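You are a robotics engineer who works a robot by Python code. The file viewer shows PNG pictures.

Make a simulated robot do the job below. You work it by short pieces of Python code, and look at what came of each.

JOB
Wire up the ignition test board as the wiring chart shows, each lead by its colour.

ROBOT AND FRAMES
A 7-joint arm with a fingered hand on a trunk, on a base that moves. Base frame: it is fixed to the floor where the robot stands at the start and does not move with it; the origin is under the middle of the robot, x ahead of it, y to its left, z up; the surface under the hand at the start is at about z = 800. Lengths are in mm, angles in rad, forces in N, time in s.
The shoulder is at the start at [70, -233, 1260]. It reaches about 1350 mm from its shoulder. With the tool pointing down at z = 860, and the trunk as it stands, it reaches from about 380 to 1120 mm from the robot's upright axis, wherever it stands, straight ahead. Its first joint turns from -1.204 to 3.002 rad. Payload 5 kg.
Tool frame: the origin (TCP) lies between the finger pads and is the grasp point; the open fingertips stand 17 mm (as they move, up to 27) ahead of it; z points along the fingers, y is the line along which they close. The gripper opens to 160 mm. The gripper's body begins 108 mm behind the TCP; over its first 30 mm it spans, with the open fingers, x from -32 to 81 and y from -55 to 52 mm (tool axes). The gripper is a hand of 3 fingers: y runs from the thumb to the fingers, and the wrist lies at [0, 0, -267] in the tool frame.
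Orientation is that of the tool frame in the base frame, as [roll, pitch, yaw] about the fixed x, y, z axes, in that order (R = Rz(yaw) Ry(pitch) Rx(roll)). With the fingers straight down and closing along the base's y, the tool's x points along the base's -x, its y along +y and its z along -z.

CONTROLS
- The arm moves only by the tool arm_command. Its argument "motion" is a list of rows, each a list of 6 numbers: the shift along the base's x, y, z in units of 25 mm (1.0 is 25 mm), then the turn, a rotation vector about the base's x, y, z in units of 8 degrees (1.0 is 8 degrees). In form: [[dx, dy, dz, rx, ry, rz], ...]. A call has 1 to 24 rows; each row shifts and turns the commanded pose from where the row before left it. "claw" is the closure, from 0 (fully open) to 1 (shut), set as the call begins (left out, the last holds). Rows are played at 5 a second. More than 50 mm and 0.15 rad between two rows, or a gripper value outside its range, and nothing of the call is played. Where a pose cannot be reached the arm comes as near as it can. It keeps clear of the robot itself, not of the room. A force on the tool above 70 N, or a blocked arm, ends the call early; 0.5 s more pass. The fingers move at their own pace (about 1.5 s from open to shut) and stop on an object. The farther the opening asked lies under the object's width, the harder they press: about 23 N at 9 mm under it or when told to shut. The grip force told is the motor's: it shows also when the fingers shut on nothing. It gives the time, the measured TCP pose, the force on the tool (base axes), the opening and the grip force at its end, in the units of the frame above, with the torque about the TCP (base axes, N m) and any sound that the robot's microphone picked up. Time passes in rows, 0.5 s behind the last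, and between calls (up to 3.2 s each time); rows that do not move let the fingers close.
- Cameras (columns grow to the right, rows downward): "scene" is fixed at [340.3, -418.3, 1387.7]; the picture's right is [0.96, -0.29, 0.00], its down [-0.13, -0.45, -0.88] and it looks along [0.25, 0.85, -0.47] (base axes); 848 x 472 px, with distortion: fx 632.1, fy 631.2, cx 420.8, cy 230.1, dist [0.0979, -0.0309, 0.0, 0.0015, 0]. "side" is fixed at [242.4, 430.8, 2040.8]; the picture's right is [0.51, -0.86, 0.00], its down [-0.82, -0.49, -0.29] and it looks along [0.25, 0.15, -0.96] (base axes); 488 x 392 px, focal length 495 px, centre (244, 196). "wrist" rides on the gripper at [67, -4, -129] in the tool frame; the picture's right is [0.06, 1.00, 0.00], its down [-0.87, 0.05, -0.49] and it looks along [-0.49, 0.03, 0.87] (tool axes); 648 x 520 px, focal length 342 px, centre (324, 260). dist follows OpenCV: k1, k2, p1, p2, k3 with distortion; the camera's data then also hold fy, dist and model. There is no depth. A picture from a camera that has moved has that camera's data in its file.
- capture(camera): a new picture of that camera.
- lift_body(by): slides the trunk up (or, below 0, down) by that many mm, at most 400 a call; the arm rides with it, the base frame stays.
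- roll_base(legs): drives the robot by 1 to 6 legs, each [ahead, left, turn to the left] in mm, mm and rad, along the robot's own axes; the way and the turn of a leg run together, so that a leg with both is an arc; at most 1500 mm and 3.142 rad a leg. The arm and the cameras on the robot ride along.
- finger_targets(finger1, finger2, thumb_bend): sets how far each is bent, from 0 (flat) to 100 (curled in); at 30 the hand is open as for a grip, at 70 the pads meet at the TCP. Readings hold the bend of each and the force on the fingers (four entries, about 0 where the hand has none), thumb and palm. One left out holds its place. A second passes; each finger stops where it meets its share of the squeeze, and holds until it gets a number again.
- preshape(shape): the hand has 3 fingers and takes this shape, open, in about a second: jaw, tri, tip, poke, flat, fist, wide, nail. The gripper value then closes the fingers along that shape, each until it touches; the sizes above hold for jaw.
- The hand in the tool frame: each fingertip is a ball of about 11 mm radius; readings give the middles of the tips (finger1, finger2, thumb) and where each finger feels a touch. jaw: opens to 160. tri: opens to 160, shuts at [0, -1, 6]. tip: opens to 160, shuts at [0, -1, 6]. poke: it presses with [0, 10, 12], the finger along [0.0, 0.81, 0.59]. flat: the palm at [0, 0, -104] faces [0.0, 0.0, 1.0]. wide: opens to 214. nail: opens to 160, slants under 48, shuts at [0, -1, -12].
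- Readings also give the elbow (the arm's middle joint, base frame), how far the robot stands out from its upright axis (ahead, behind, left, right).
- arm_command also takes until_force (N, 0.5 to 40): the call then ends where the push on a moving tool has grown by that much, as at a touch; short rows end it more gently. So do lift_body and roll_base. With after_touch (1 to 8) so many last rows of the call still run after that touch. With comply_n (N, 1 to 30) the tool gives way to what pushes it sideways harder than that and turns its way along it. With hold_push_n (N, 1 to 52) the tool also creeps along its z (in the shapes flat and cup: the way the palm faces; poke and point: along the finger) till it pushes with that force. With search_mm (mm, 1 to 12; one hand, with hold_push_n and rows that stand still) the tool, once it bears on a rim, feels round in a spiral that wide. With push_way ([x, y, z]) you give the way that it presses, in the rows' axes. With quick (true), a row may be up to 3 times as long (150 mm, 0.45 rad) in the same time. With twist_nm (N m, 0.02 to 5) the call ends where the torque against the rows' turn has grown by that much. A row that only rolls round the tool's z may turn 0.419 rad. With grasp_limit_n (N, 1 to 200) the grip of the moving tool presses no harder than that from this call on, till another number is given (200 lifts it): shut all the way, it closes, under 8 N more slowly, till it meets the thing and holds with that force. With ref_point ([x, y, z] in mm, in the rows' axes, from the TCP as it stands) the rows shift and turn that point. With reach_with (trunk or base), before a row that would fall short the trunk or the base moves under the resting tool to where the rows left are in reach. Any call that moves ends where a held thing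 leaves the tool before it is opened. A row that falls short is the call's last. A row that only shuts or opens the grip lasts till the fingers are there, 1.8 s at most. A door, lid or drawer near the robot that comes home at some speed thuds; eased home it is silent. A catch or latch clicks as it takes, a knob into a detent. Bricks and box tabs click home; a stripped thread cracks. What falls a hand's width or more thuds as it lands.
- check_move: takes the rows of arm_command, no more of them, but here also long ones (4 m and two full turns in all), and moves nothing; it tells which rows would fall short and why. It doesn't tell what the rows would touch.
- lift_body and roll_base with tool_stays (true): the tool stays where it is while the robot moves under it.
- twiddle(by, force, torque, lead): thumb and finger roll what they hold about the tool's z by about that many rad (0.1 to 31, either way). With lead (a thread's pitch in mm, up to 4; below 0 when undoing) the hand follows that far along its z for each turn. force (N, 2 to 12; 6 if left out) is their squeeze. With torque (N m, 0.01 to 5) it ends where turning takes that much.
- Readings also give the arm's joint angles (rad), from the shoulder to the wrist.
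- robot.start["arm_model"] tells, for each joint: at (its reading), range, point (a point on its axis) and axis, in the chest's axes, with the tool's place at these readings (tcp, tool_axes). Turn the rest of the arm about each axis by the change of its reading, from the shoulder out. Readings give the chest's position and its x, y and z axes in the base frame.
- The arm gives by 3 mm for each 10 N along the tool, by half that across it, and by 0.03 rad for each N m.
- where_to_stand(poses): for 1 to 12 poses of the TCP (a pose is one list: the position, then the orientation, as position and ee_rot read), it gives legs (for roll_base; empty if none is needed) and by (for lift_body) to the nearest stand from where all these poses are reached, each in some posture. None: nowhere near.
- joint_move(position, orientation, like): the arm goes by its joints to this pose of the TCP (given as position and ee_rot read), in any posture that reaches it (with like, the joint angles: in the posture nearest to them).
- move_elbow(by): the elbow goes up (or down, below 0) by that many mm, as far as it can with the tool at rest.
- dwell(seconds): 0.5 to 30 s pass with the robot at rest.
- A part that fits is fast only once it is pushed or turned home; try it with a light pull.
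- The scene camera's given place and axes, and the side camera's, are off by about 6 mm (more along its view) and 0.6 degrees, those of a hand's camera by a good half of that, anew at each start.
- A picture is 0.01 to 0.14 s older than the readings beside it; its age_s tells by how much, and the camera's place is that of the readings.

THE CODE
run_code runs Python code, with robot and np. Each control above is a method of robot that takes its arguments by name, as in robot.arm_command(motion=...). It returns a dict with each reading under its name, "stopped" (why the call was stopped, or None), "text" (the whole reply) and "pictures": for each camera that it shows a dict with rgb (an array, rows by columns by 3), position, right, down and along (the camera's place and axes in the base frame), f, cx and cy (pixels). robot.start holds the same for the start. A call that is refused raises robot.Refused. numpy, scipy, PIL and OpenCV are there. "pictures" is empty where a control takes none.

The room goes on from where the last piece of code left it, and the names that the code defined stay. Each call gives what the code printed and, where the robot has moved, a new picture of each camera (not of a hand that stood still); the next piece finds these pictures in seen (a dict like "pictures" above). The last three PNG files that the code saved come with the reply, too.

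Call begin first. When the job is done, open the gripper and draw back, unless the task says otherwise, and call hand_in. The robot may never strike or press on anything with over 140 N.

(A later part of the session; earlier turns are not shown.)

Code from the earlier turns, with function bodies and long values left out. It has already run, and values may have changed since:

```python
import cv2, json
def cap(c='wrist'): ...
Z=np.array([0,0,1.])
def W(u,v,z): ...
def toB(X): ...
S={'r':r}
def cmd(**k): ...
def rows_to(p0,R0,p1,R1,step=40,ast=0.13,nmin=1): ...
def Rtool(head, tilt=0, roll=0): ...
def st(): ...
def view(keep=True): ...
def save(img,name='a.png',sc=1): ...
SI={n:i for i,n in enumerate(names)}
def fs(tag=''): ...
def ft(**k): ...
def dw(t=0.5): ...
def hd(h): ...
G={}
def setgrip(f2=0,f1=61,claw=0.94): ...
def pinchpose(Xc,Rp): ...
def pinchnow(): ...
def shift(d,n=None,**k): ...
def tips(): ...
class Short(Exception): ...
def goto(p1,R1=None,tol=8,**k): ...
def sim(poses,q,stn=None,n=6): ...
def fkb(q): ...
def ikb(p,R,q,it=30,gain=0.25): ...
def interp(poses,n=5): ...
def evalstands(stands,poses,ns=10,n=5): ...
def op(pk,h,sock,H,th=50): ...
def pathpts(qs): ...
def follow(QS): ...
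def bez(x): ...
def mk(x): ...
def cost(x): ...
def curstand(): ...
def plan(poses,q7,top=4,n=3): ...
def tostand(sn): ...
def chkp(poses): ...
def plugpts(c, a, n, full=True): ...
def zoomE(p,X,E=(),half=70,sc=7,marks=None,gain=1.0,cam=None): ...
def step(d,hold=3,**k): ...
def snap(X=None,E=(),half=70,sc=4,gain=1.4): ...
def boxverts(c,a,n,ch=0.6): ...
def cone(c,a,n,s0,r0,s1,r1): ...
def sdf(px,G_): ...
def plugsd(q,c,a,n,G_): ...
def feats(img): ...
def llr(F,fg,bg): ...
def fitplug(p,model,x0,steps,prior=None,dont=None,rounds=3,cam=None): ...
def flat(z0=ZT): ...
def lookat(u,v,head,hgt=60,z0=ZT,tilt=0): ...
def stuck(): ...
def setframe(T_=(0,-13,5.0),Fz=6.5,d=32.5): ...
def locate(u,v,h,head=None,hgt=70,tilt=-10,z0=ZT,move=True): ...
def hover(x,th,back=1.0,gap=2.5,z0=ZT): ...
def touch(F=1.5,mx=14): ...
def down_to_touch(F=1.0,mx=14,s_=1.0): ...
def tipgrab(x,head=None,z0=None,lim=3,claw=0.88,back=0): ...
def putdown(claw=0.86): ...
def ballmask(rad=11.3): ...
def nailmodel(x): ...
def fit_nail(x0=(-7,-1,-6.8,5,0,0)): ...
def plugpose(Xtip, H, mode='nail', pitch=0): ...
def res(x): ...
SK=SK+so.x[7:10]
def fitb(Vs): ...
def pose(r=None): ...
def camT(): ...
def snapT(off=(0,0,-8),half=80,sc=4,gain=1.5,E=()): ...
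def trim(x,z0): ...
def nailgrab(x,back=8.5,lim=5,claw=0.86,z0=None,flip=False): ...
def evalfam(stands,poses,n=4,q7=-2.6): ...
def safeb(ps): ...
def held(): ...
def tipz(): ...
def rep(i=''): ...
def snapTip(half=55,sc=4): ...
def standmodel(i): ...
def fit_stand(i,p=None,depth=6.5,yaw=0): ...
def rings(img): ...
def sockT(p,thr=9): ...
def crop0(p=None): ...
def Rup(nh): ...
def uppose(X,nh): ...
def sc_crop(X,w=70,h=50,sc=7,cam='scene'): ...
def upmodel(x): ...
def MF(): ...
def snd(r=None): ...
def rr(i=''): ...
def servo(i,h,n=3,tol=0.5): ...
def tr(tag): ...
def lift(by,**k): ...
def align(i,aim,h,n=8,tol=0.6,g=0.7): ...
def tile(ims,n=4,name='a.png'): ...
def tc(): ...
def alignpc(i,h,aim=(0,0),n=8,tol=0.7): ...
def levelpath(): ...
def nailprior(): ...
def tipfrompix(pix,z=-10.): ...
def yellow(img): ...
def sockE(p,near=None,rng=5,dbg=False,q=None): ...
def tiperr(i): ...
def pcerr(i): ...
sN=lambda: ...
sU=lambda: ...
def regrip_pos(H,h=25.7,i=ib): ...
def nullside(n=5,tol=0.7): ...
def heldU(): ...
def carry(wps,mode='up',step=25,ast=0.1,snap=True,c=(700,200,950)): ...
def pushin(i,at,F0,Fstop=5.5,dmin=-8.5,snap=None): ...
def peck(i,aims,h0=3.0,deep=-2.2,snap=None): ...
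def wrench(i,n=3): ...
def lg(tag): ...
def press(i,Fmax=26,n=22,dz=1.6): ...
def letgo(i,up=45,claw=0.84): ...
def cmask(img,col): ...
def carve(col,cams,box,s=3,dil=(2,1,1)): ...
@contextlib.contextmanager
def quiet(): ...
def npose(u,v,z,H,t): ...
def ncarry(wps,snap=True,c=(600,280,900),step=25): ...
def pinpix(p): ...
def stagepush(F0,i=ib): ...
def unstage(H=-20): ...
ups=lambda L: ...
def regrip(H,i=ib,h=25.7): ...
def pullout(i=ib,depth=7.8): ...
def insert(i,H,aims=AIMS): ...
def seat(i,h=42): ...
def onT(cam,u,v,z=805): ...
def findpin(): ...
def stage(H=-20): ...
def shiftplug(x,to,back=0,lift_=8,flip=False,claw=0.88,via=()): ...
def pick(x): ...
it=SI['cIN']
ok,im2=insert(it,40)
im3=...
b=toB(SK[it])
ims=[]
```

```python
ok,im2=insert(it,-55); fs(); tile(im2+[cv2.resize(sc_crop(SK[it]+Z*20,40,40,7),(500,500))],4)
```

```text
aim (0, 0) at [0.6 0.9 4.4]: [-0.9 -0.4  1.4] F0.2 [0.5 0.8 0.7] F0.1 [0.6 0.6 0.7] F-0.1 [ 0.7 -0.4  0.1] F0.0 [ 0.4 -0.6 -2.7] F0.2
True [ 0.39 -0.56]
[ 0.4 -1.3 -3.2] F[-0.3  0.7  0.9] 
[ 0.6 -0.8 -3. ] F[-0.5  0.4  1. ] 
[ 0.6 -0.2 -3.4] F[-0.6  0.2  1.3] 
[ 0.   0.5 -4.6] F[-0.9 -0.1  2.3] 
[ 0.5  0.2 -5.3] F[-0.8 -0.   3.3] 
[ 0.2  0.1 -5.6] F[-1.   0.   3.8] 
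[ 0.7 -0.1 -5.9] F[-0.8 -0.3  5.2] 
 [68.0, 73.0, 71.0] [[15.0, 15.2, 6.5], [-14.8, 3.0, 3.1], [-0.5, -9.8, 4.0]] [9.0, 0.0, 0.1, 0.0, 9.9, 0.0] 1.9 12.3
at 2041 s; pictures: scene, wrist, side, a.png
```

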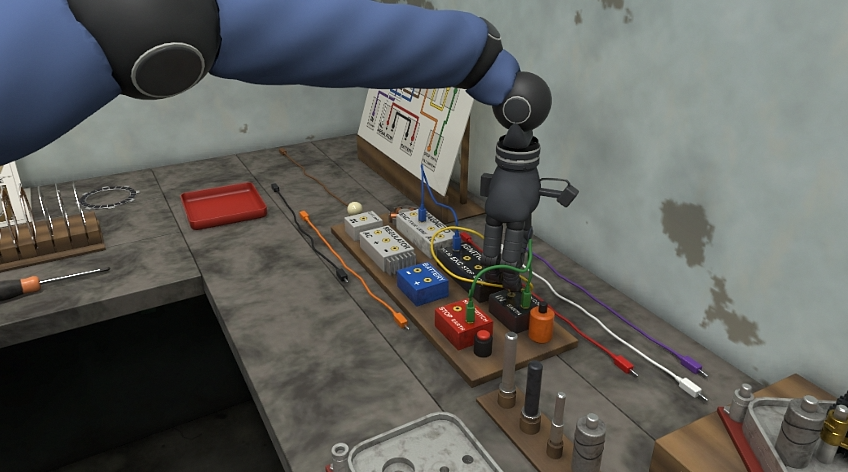

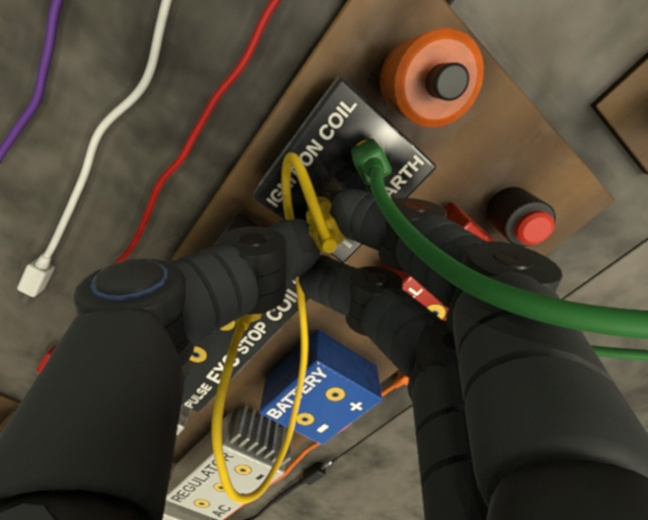

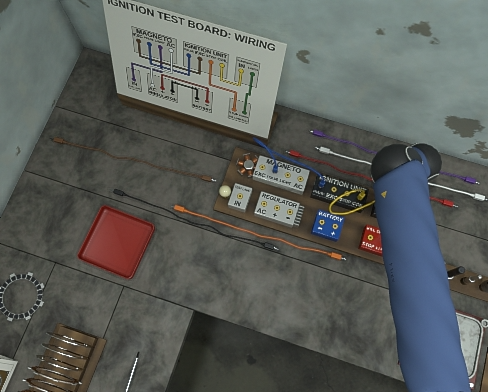

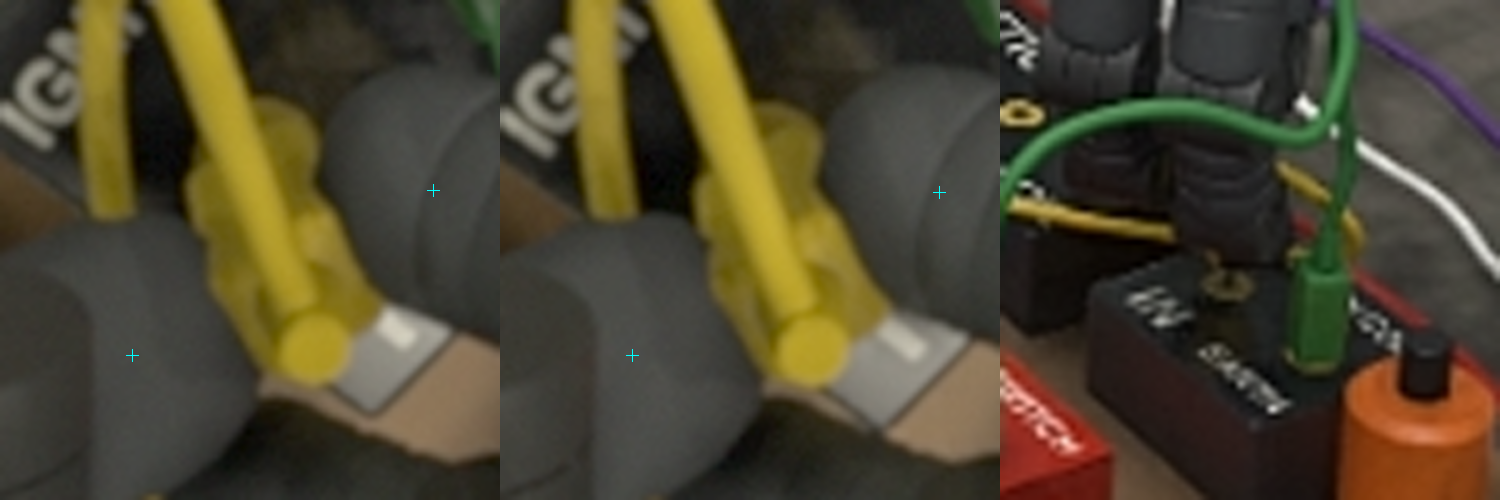

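```python
for k in range(3):
    step([0,0,-1],3); d,_=tiperr(it); print(toB(d),MF())
    if MF()[2]>6.3: break
got,ims=seat(it); print(got)
if got:
    letgo(it,110)
    with quiet(): goto(W(690,200,1080),Rtool(-10,10)); cmd(motion=[[0]*6]*3,claw=0.4)
tile(ims+[cv2.resize(sc_crop(W(753,170,880),60,60,8),(500,500))])
```

```text
[ 0.18  0.09 -6.4 ] [ 0.12 -0.23  5.89]
[ 0.04 -0.09 -6.7 ] [0.15 0.08 5.88]
[-0.25 -0.27 -7.1 ] [0.59 0.54 6.85]
shut [70.0, 71.0, 70.0] [[15.5, 9.9, 6.7], [-15.3, 7.8, 5.3], [-0.6, -7.3, 4.7]] [4.3, 0.0, 0.0, 0.0, 5.2, 0.0] 0.0 4.3
0 [-1.2 -2.9 42.8] [-0.1  0.3  2.6] [-40.  22. -12.] 7.2 9.2  []
1 [-1.5 -2.1 42. ] [-0.  -0.7  4.7] [-20.  11.   5.] 8.5 10.0  []
2 [-1.7 -1.3 39.4] [-0.1 -0.9  5.9] [-25.  56.  -3.] 9.5 10.3  []
3 [ 1.   0.7 39. ] [ 0.6 -0.6  8.1] [-61.  74. -16.] 10.4 11.2  []
4 [-1.7 -0.4 40. ] [ 0.1 -2.7  9.8] [-21.  72.  13.] 12.9 11.2  []
5 [ 3.1  1.3 37.8] [-1.1 -2.3 10.2] [-35.  24.  13.] 13.9 11.1  []
6 [ 5.4 -4.8 37.1] [-1.4 -2.6  8.3] [-82.   7.  16.] 14.4 10.8  []
7 [ 5.9 -3.7 34.2] [-1.5 -3.9  8.4] [-49.  -1.  11.] 15.2 10.0  ['heard: snap']
True
last [ 4.1  2.9 32.5] [-0.4 -2.6 11.9] []
off [-0.1 -0.3  0. ] []
at 2074 s; pictures: scene, wrist, side, a.png
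```

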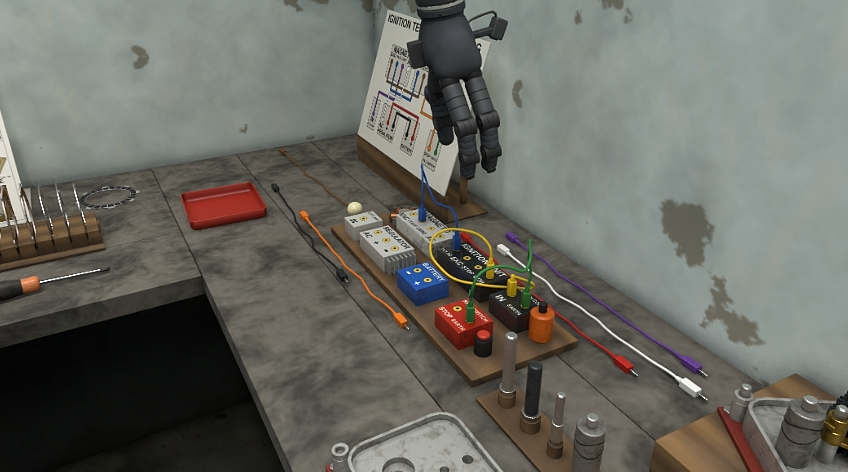

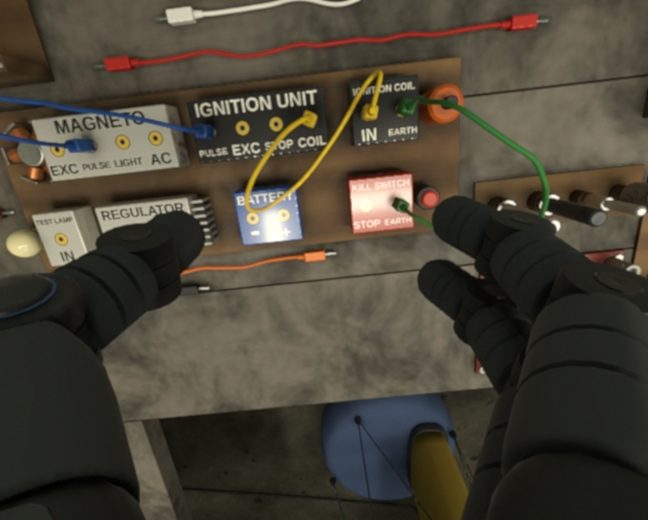

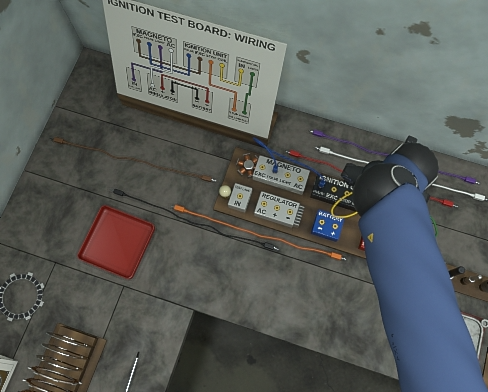

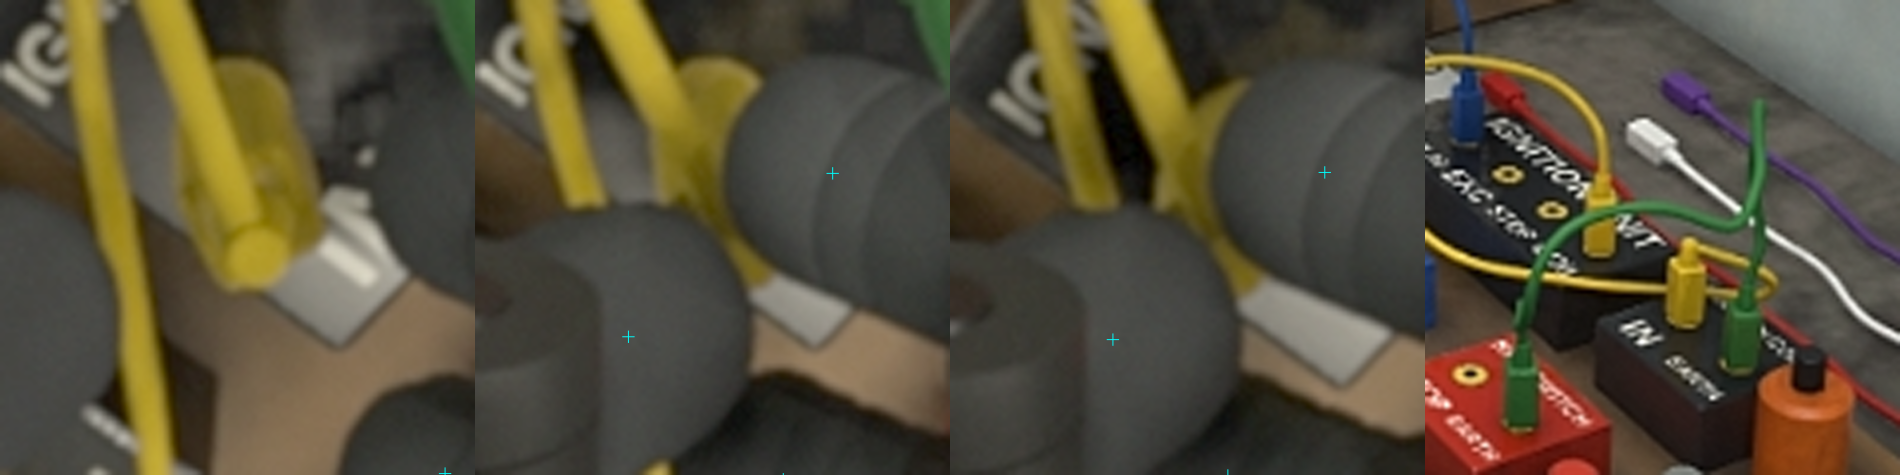

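```python
def loop3d(col,box,step_=14):
    pw=view(False); ps=cap('scene'); ps2=dict(ps)
    # correct the scene camera by its known offset on the sockets
    pts=carve(col,[(pw,camT()),(ps,ps)],box,dil=(1,2))
    out=[];rem=pts.copy()
    while len(rem):
        c=rem[rem[:,2].argmax()];m=np.linalg.norm(rem-c,axis=1)<step_;c=rem[m].mean(0);out.append(c.round().astype(int).tolist());rem=rem[np.linalg.norm(rem-c,axis=1)>=step_*1.3]
    return out
with quiet(): goto(W(720,300,1080),Rtool(0,10))
print(loop3d('yellow',[(660,820),(100,320),(853,1000)]))
print(loop3d('blue',[(700,860),(280,560),(880,1020)]))
```

```text
[[708, 242, 937], [724, 224, 937], [695, 262, 927], [728, 242, 928], [737, 207, 927], [742, 226, 924], [755, 248, 912], [742, 196, 909], [753, 215, 908], [681, 266, 908], [754, 275, 907], [711, 219, 895], [753, 110, 895], [751, 152, 889], [750, 205, 888], [759, 241, 895], [678, 260, 885], [730, 196, 886], [743, 183, 887], [721, 234, 885], [770, 142, 879], [763, 167, 876], [734, 216, 875], [688, 234, 869], [749, 142, 867], [779, 154, 867], [688, 253, 864], [733, 185, 863], [749, 202, 865], [749, 166, 863], [700, 216, 861], [716, 199, 857], [750, 272, 858], [752, 239, 858], [780, 135, 863], [703, 238, 854], [720, 219, 853], [764, 158, 854], [667, 256, 853], [735, 208, 853]]
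[[714, 288, 955], [766, 443, 944], [776, 466, 941], [758, 421, 939], [754, 403, 930], [784, 485, 930], [762, 441, 924], [755, 315, 915], [770, 465, 918], [759, 412, 913], [765, 339, 912], [792, 499, 912], [771, 361, 904], [778, 483, 909], [777, 385, 898], [752, 306, 893], [755, 430, 894], [760, 328, 892], [783, 408, 890], [798, 509, 893], [798, 477, 892], [752, 414, 888], [759, 451, 885], [768, 348, 889], [793, 451, 883], [788, 428, 882], [803, 494, 881]]
at 2076 s; pictures: scene, wrist, side
```

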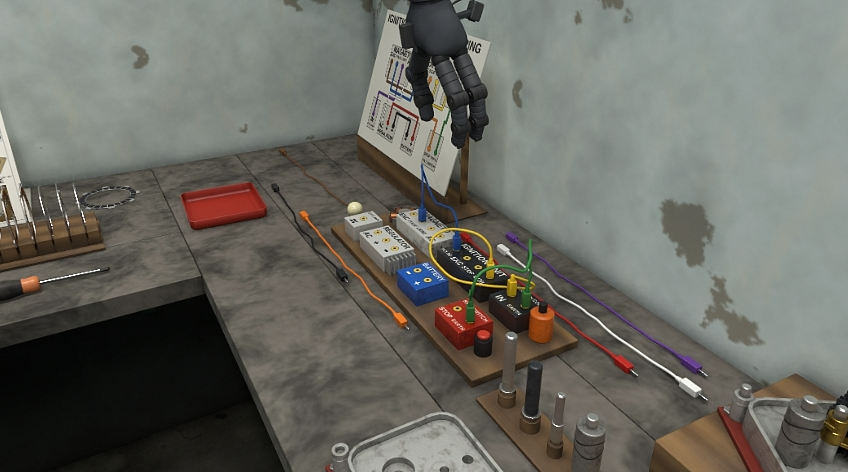

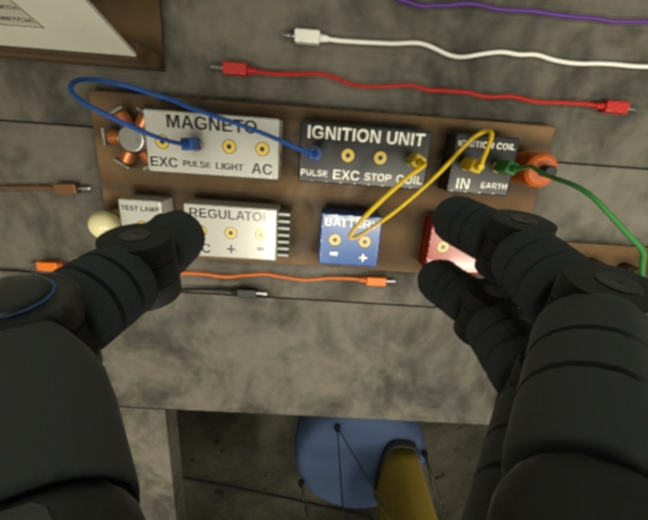

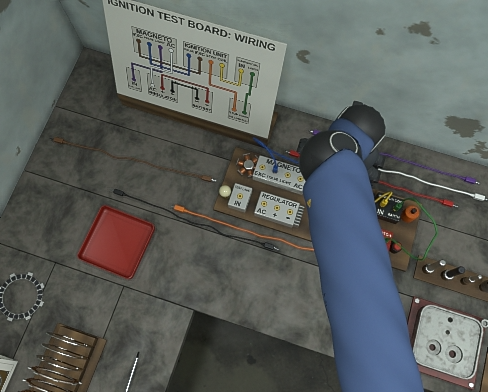

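```python
import inspect
names=[k for k,v in list(globals().items()) if callable(v) and hasattr(v,'__code__')]
ps=cap('scene'); pd_=cap('side')
save(ps['rgb'],'a.png',2)
save(pd_['rgb'],'b.png',3)
st()
```

```text
tcpB [ 722.81  298.9  1082.5 ] zB [0.17, 0.0, -0.99] xB [0.99, 0.0, 0.17] F [-0.9, 0.9, -0.2] w 96.4 g 0.0 q [-0.133, 2.311, -0.929, 1.03, -0.801, 1.0, -1.974] elb [ 206.83  153.87 1454.4 ] None
at 2076 s; pictures: a.png, b.png
```

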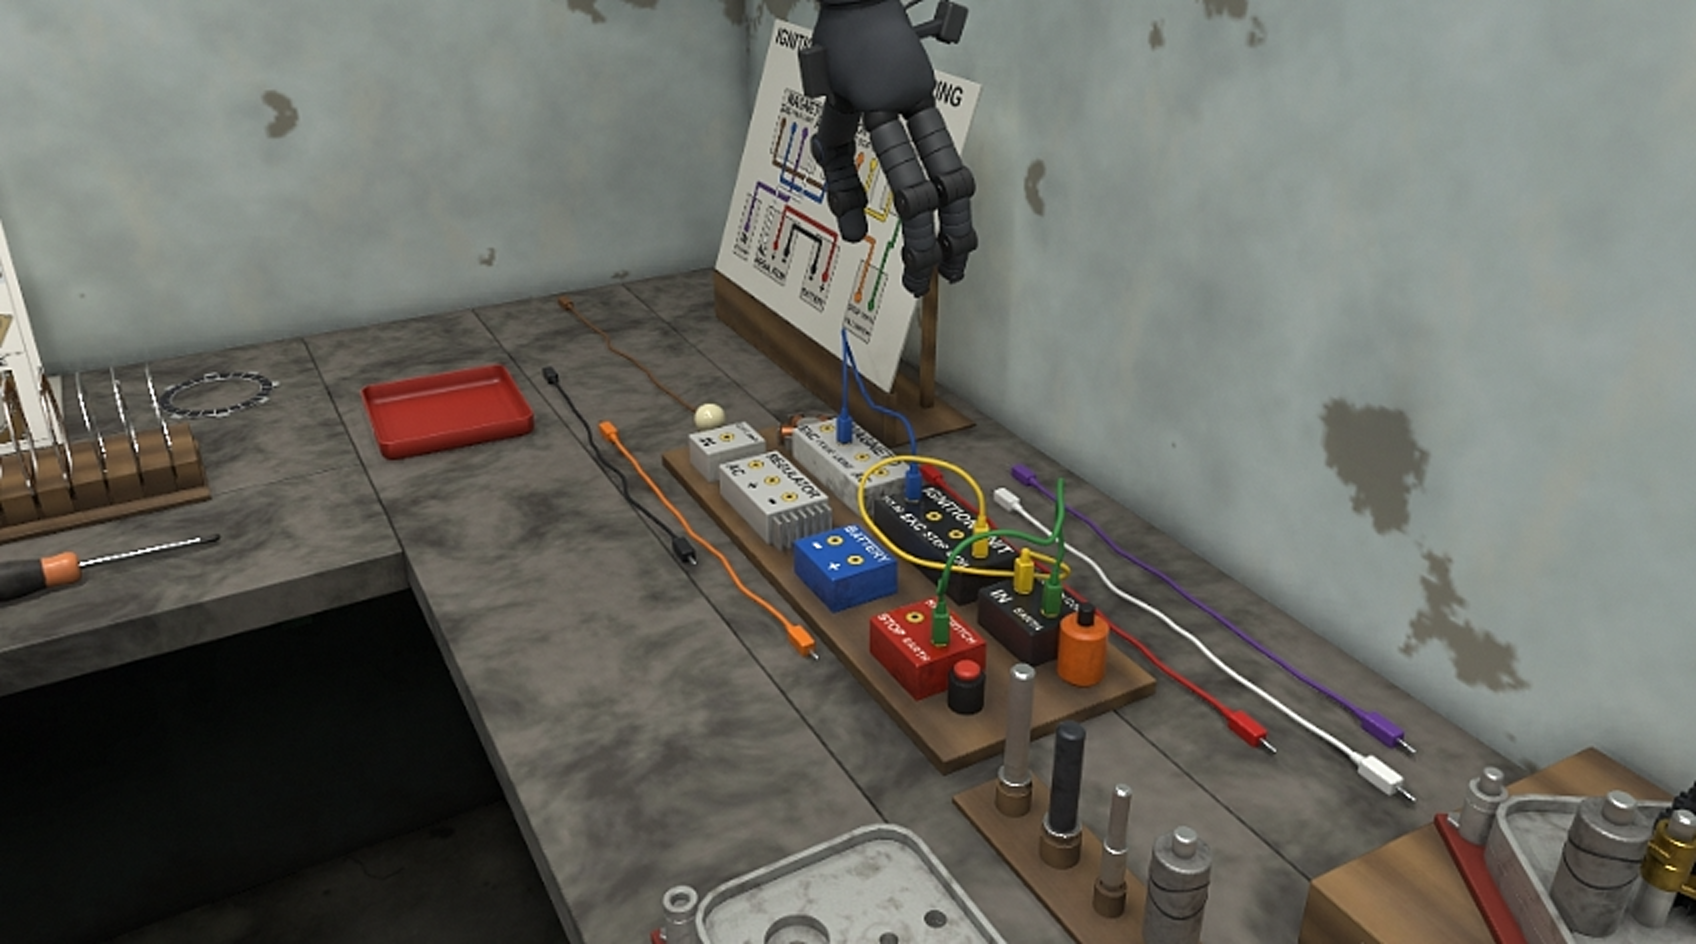

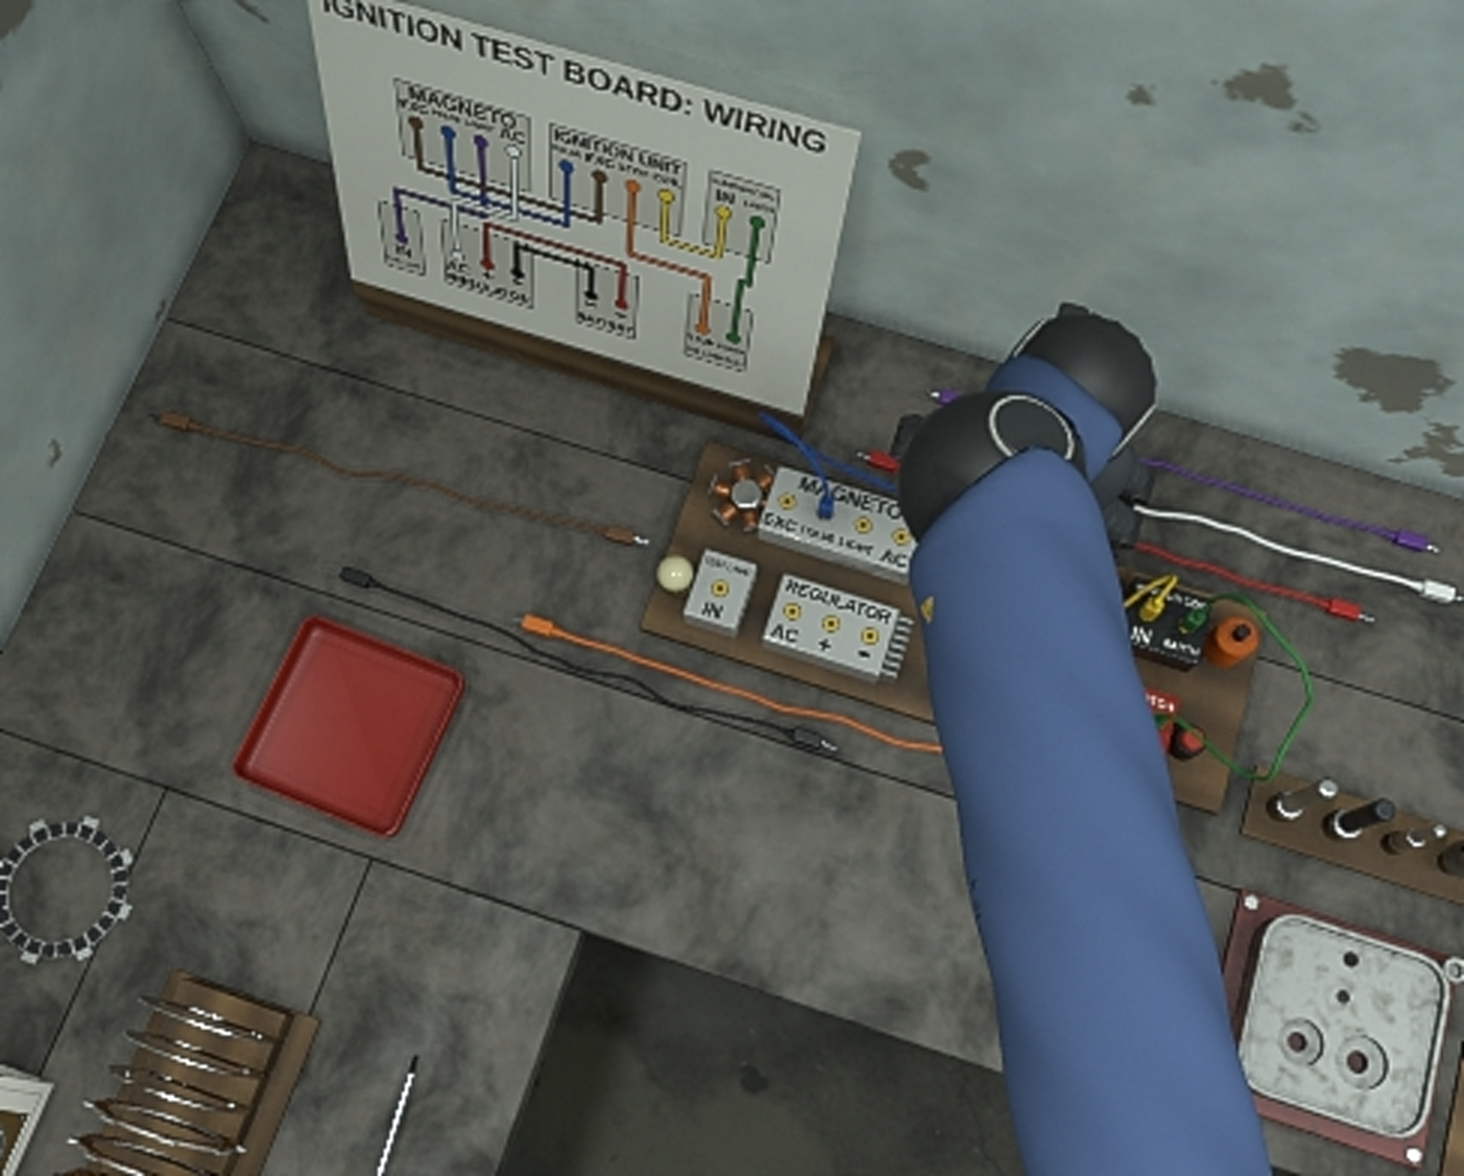

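```python
print(G); print(SI); print(np.round([toB(s) for s in SK],1))
```

```text
{'T': array([  0. , -14.5,   4.5]), 'Rp': array([[ 0.88,  0.48, -0.03],
       [-0.48,  0.88, -0.05],
       [ 0.  ,  0.06,  1.  ]]), 'c': array([-7.74, -1.33, -7.02]), 'Rpw': array([[-0.18,  0.95,  0.27],
       [ 0.53,  0.32, -0.78],
       [-0.83,  0.  , -0.56]]), 'th': 56, 'x': array([505.99, 209.29, 276.64]), 'gap': 2.5, 'a': array([-0.  ,  0.01,  1.  ]), 'n': array([-0.11,  0.99,  0.05]), 'tip': array([ 7.57,  0.27, 38.82]), 'pc': array([ 7.5 , -0.65,  5.4 ]), 'ray': array([-0.65, -0.03,  0.76]), 'pitch': 8.625}
{'mEXC': 0, 'mPULSE': 1, 'mLIGHT': 2, 'mAC': 3, 'iPULSE': 4, 'iEXC': 5, 'iSTOP': 6, 'iCOIL': 7, 'cIN': 8, 'cE': 9, 'lamp': 10, 'rAC': 11, 'r+': 12, 'r-': 13, 'b-': 14, 'b+': 15, 'kSTOP': 16, 'kE': 17}
[[753.7 460.6 847.4]
 [753.6 426.7 847.4]
 [753.4 392.9 847.4]
 [753.2 359.1 847.4]
 [752.9 304.3 847.4]
 [752.7 270.4 847.4]
 [752.6 236.6 847.4]
 [752.4 202.7 847.4]
 [752.1 145.1 847.4]
 [751.9 111.3 847.4]
 [662.2 491.3 847.4]
 [661.9 427.2 847.4]
 [661.7 393.3 847.4]
 [661.5 359.4 847.4]
 [661.1 276.8 847.4]
 [660.9 242.9 847.4]
 [660.4 153.5 847.4]
 [660.3 119.7 847.4]]
at 2076 s; pictures: none, as the robot has not moved
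```

```python
P=[(W(708,242,1030),Rtool(-53,0)),(W(708,242,922),Rtool(-53,0)),(W(740,190,1020),Rtool(-70,0)),(W(860,160,950),Rtool(-90,0))]
print(chkp(P))
goto(*P[0]); cmd(motion=[[0]*6]*4,claw=0.68)
print(loop3d('yellow',[(650,800),(120,290),(852,980)]))
save(view(False)['rgb'],'a.png',2); save(sc_crop(W(730,220,900),110,80,6),'b.png')
```

```text
5 would fall short: row 5 (row 5: the arm is stretched; short by 19.0 mm and 0.052 rad; no clear posture reaches the last pose from here; it does with the base 0.0 mm ahead and -100.0 to the left; it does with the tool turned by [0.105, -0.506, 0.0] rad about the base axes; with reach_with the robot looks for a place from which the rows are in reach)
fingertips at the last pose, as now bent (base frame): [[753.0, 313.0, 944.0], [747.0, 342.0, 943.0], [865.0, 353.0, 945.0]]
False
[[708, 214, 948], [696, 233, 944], [722, 197, 943], [693, 254, 932], [716, 246, 933], [733, 228, 931], [731, 186, 925], [746, 213, 922], [750, 250, 917], [685, 263, 912], [753, 229, 910], [748, 201, 904], [706, 211, 901], [732, 185, 900], [756, 258, 900], [750, 147, 893], [676, 263, 888], [719, 196, 889], [749, 212, 884], [758, 229, 887], [726, 240, 881], [757, 163, 880], [681, 243, 877], [733, 182, 876], [687, 273, 871], [750, 143, 870], [749, 199, 868], [740, 227, 867], [692, 223, 864], [707, 204, 863], [747, 266, 863], [767, 154, 861], [747, 169, 860], [756, 234, 859], [724, 189, 858], [701, 267, 854], [665, 280, 854], [750, 213, 853], [670, 258, 852], [750, 148, 852]]
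at 2080 s; pictures: scene, wrist, side, a.png, b.png
```

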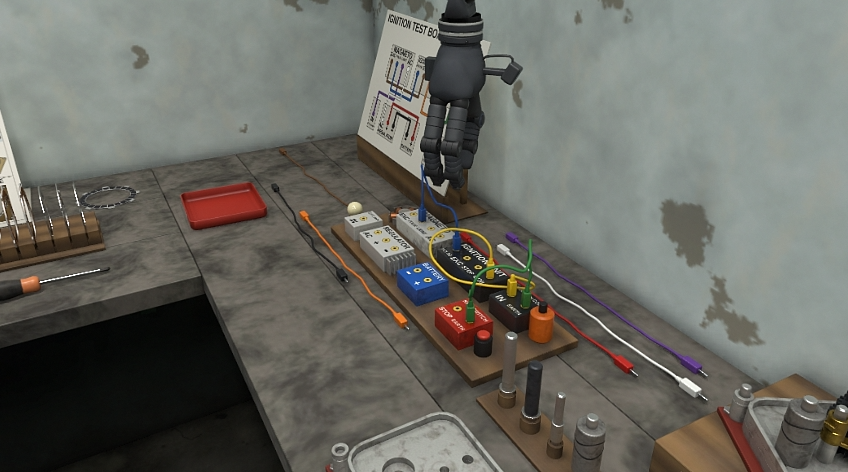

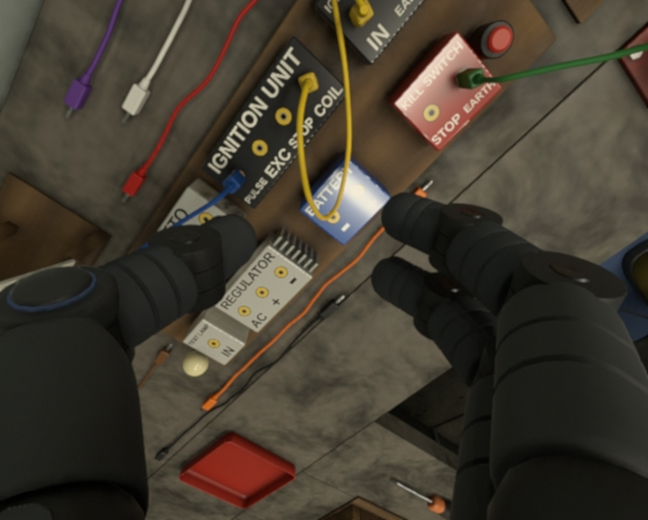

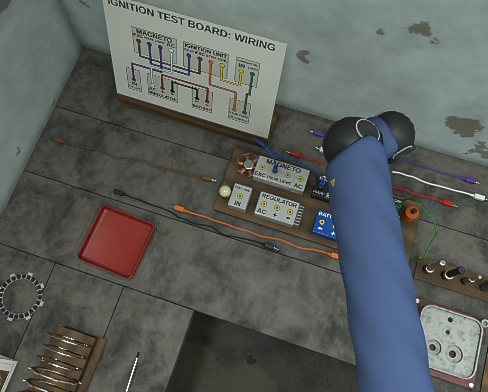

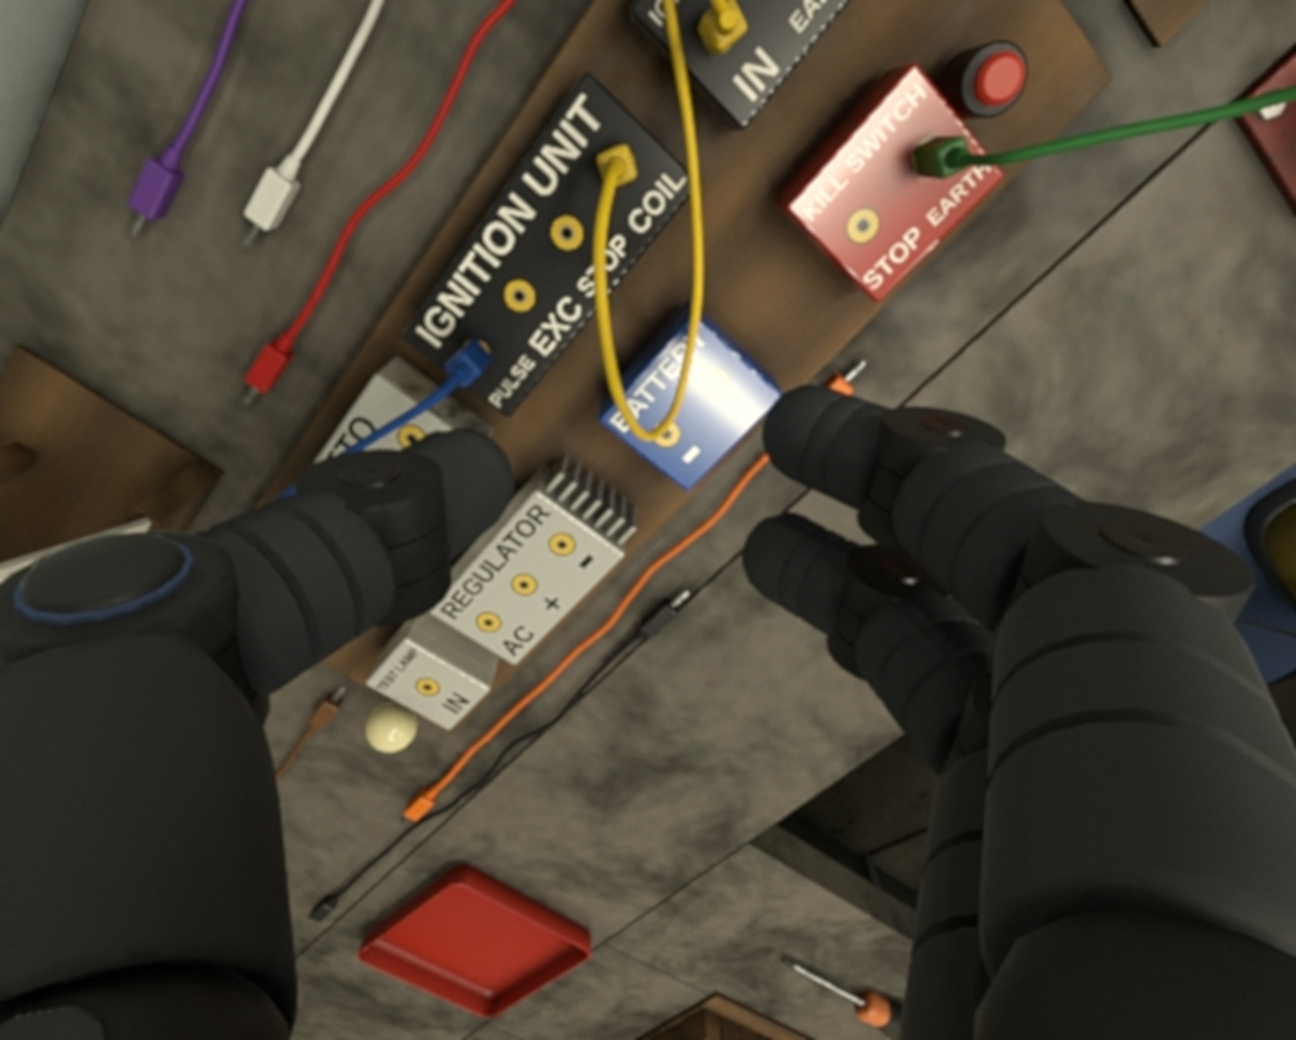

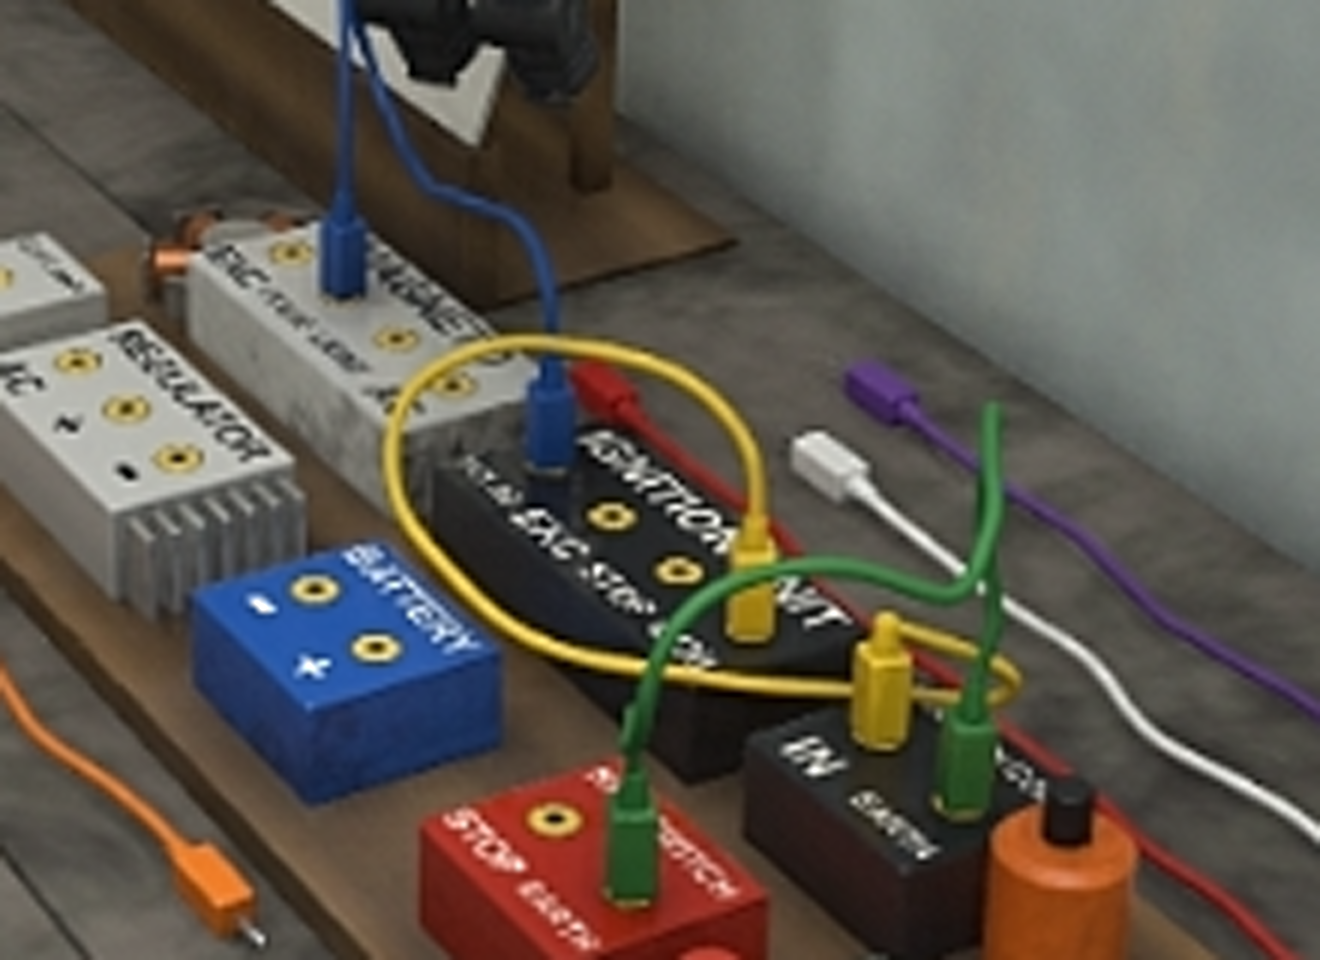

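```python
def cage(X,H,roll=0,tilt=0,claw=0.68,under=20):
    R=Rtool(H,tilt,roll);X=W(*X);z=R[:,2]
    goto(X-z*45,R); cmd(motion=[[0]*6]*3,claw=claw)
    goto(X+z*(under-6),R,step=15); print('down',MF().round(1)); im=snapT((0,0,0),120,3)
    cmd(motion=[[0]*6]*8,claw=0.99,grasp_limit_n=4); fs('caged'); return [im,snapT((0,0,0),120,3)]
def drag(wps,Fmax=3.5,c=None,stp=12):
    P=[(W(*w[:3]),Rtool(*w[3:])) for w in wps]; assert chkp(P); ims=[]
    dw(0.5);F0=MF()
    for (p_,R_),w in zip(P,wps):
        rows=rows_to(*pose(),p_,R_,stp,0.08);mx=0
        for r_ in rows:
            r=cmd(motion=[r_,[0]*6,[0]*6]);F=MF();mx=max(mx,np.linalg.norm(F))
            if snd(): print(snd())
            if np.linalg.norm(F)>Fmax or r['stopped']:
                print('halt at',toB(pose()[0]).round(),F.round(1),r['stopped']); ims.append(sc_crop(W(*(c or w[:3])),130,100,3)); return False,ims
        print(w,'Fmax %.1f'%mx,MF().round(1)); ims.append(sc_crop(W(*(c or w[:3])),130,100,3))
    return True,ims
ims=cage((706,241,939),-53)
ok,im2=drag([(705,235,960,-55,0,0),(715,215,995,-62,0,0),(740,190,1015,-72,0,5)],c=(760,200,930))
tile(ims+im2,3)
```

```text
down [0.4 0.9 0.2]
caged [71.0, 71.0, 70.0] [[15.3, 5.9, 8.5], [-14.6, 7.5, 6.8], [-0.2, -11.4, 6.0]] [0.0, 0.0, 0.1, 0.0, 0.0, 0.0] 0.0 4.1
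halt at [706. 233. 946.] [ 3.3 -2.  -5.4] None
at 2089 s; pictures: scene, wrist, side, a.png
```

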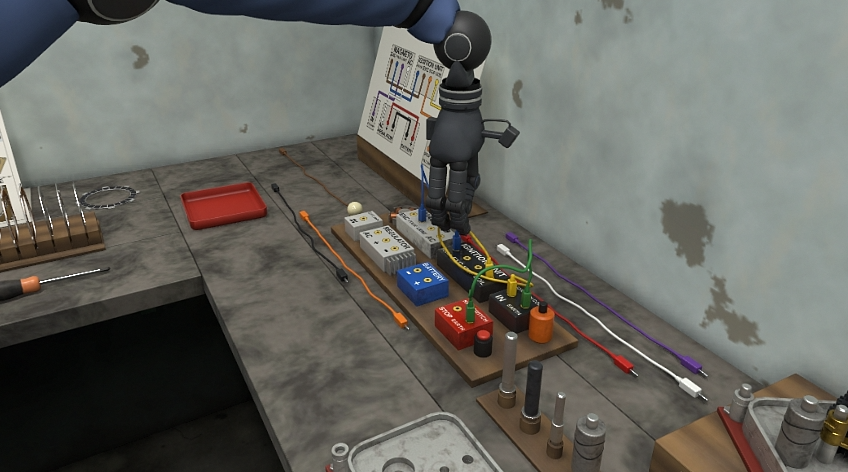

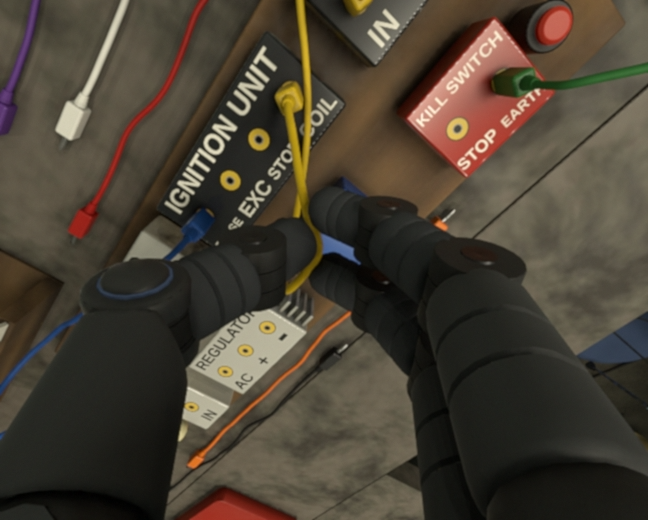

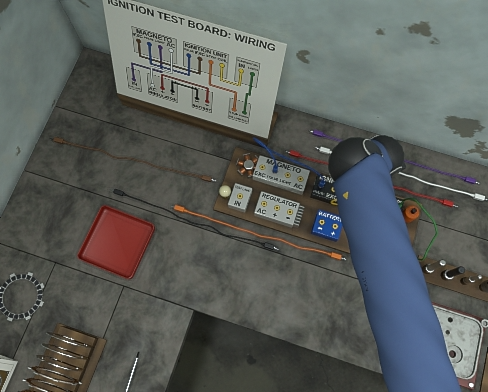

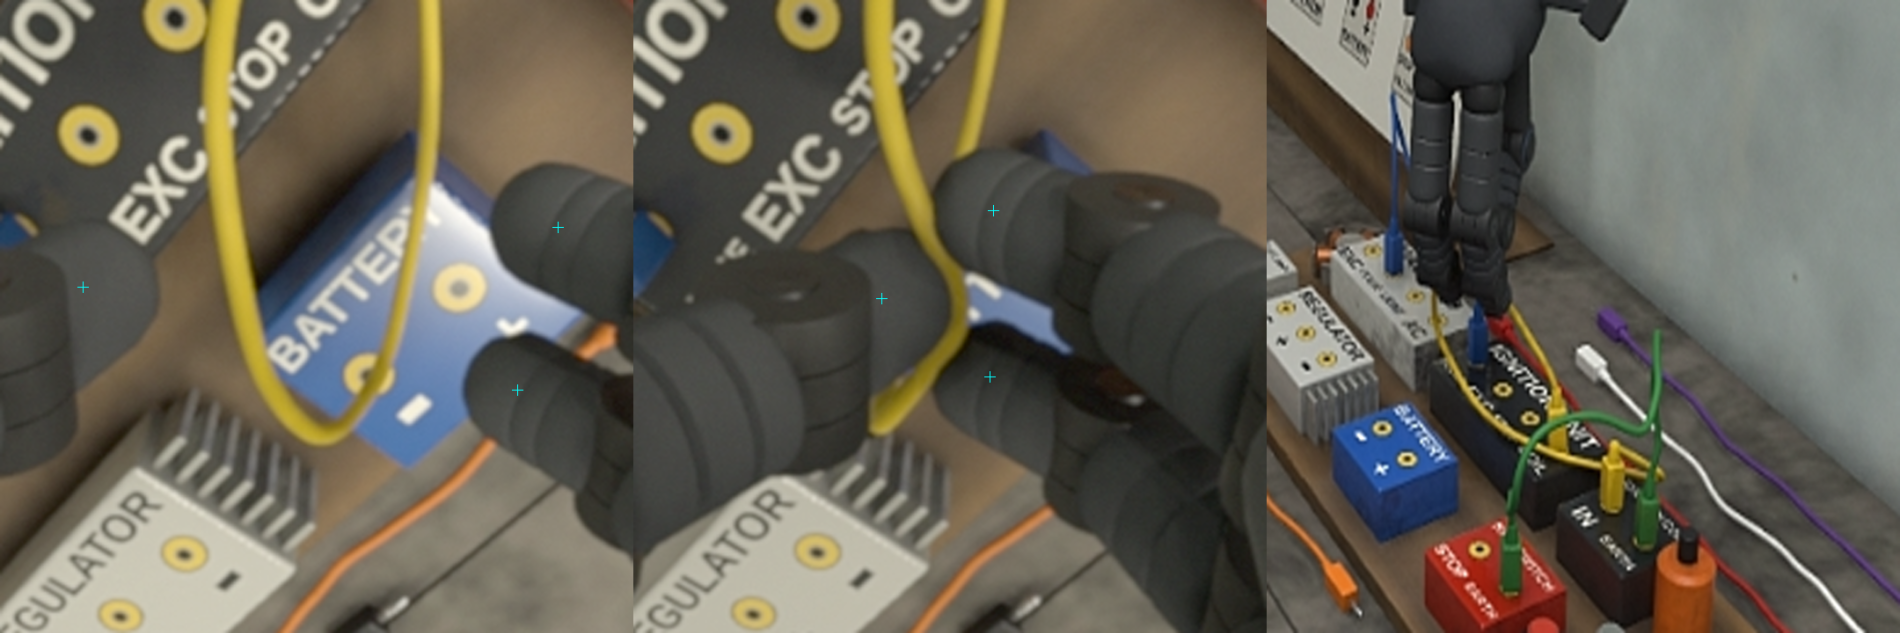

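```python
step(W(4,-3,-4),2); print(MF(),snd())
cmd(motion=[[0]*6]*5,claw=0.62); shift([0,0,80],n=4); print(MF(),snd())
print(loop3d('yellow',[(650,800),(120,290),(852,980)]))
save(view(False)['rgb'],'a.png',2); save(sc_crop(W(730,220,900),110,80,6),'b.png')
```

```text
[ 1.24 -0.77 -1.49] []
[0.2  0.47 0.1 ] []
[[723, 228, 953], [693, 246, 951], [717, 252, 945], [732, 209, 943], [740, 229, 937], [712, 270, 932], [752, 247, 928], [687, 254, 927], [740, 201, 922], [750, 221, 919], [706, 279, 908], [756, 251, 908], [747, 201, 899], [756, 227, 897], [750, 147, 893], [704, 270, 886], [720, 230, 887], [706, 288, 886], [739, 206, 879], [763, 145, 876], [709, 252, 873], [732, 249, 875], [757, 206, 875], [754, 227, 872], [768, 173, 872], [713, 276, 866], [781, 158, 866], [727, 220, 862], [748, 144, 862], [748, 193, 861], [717, 238, 859], [749, 268, 861], [725, 259, 854], [744, 238, 856], [752, 213, 854], [665, 279, 854], [766, 175, 853], [761, 234, 852]]
at 2093 s; pictures: scene, wrist, side, a.png, b.png
```

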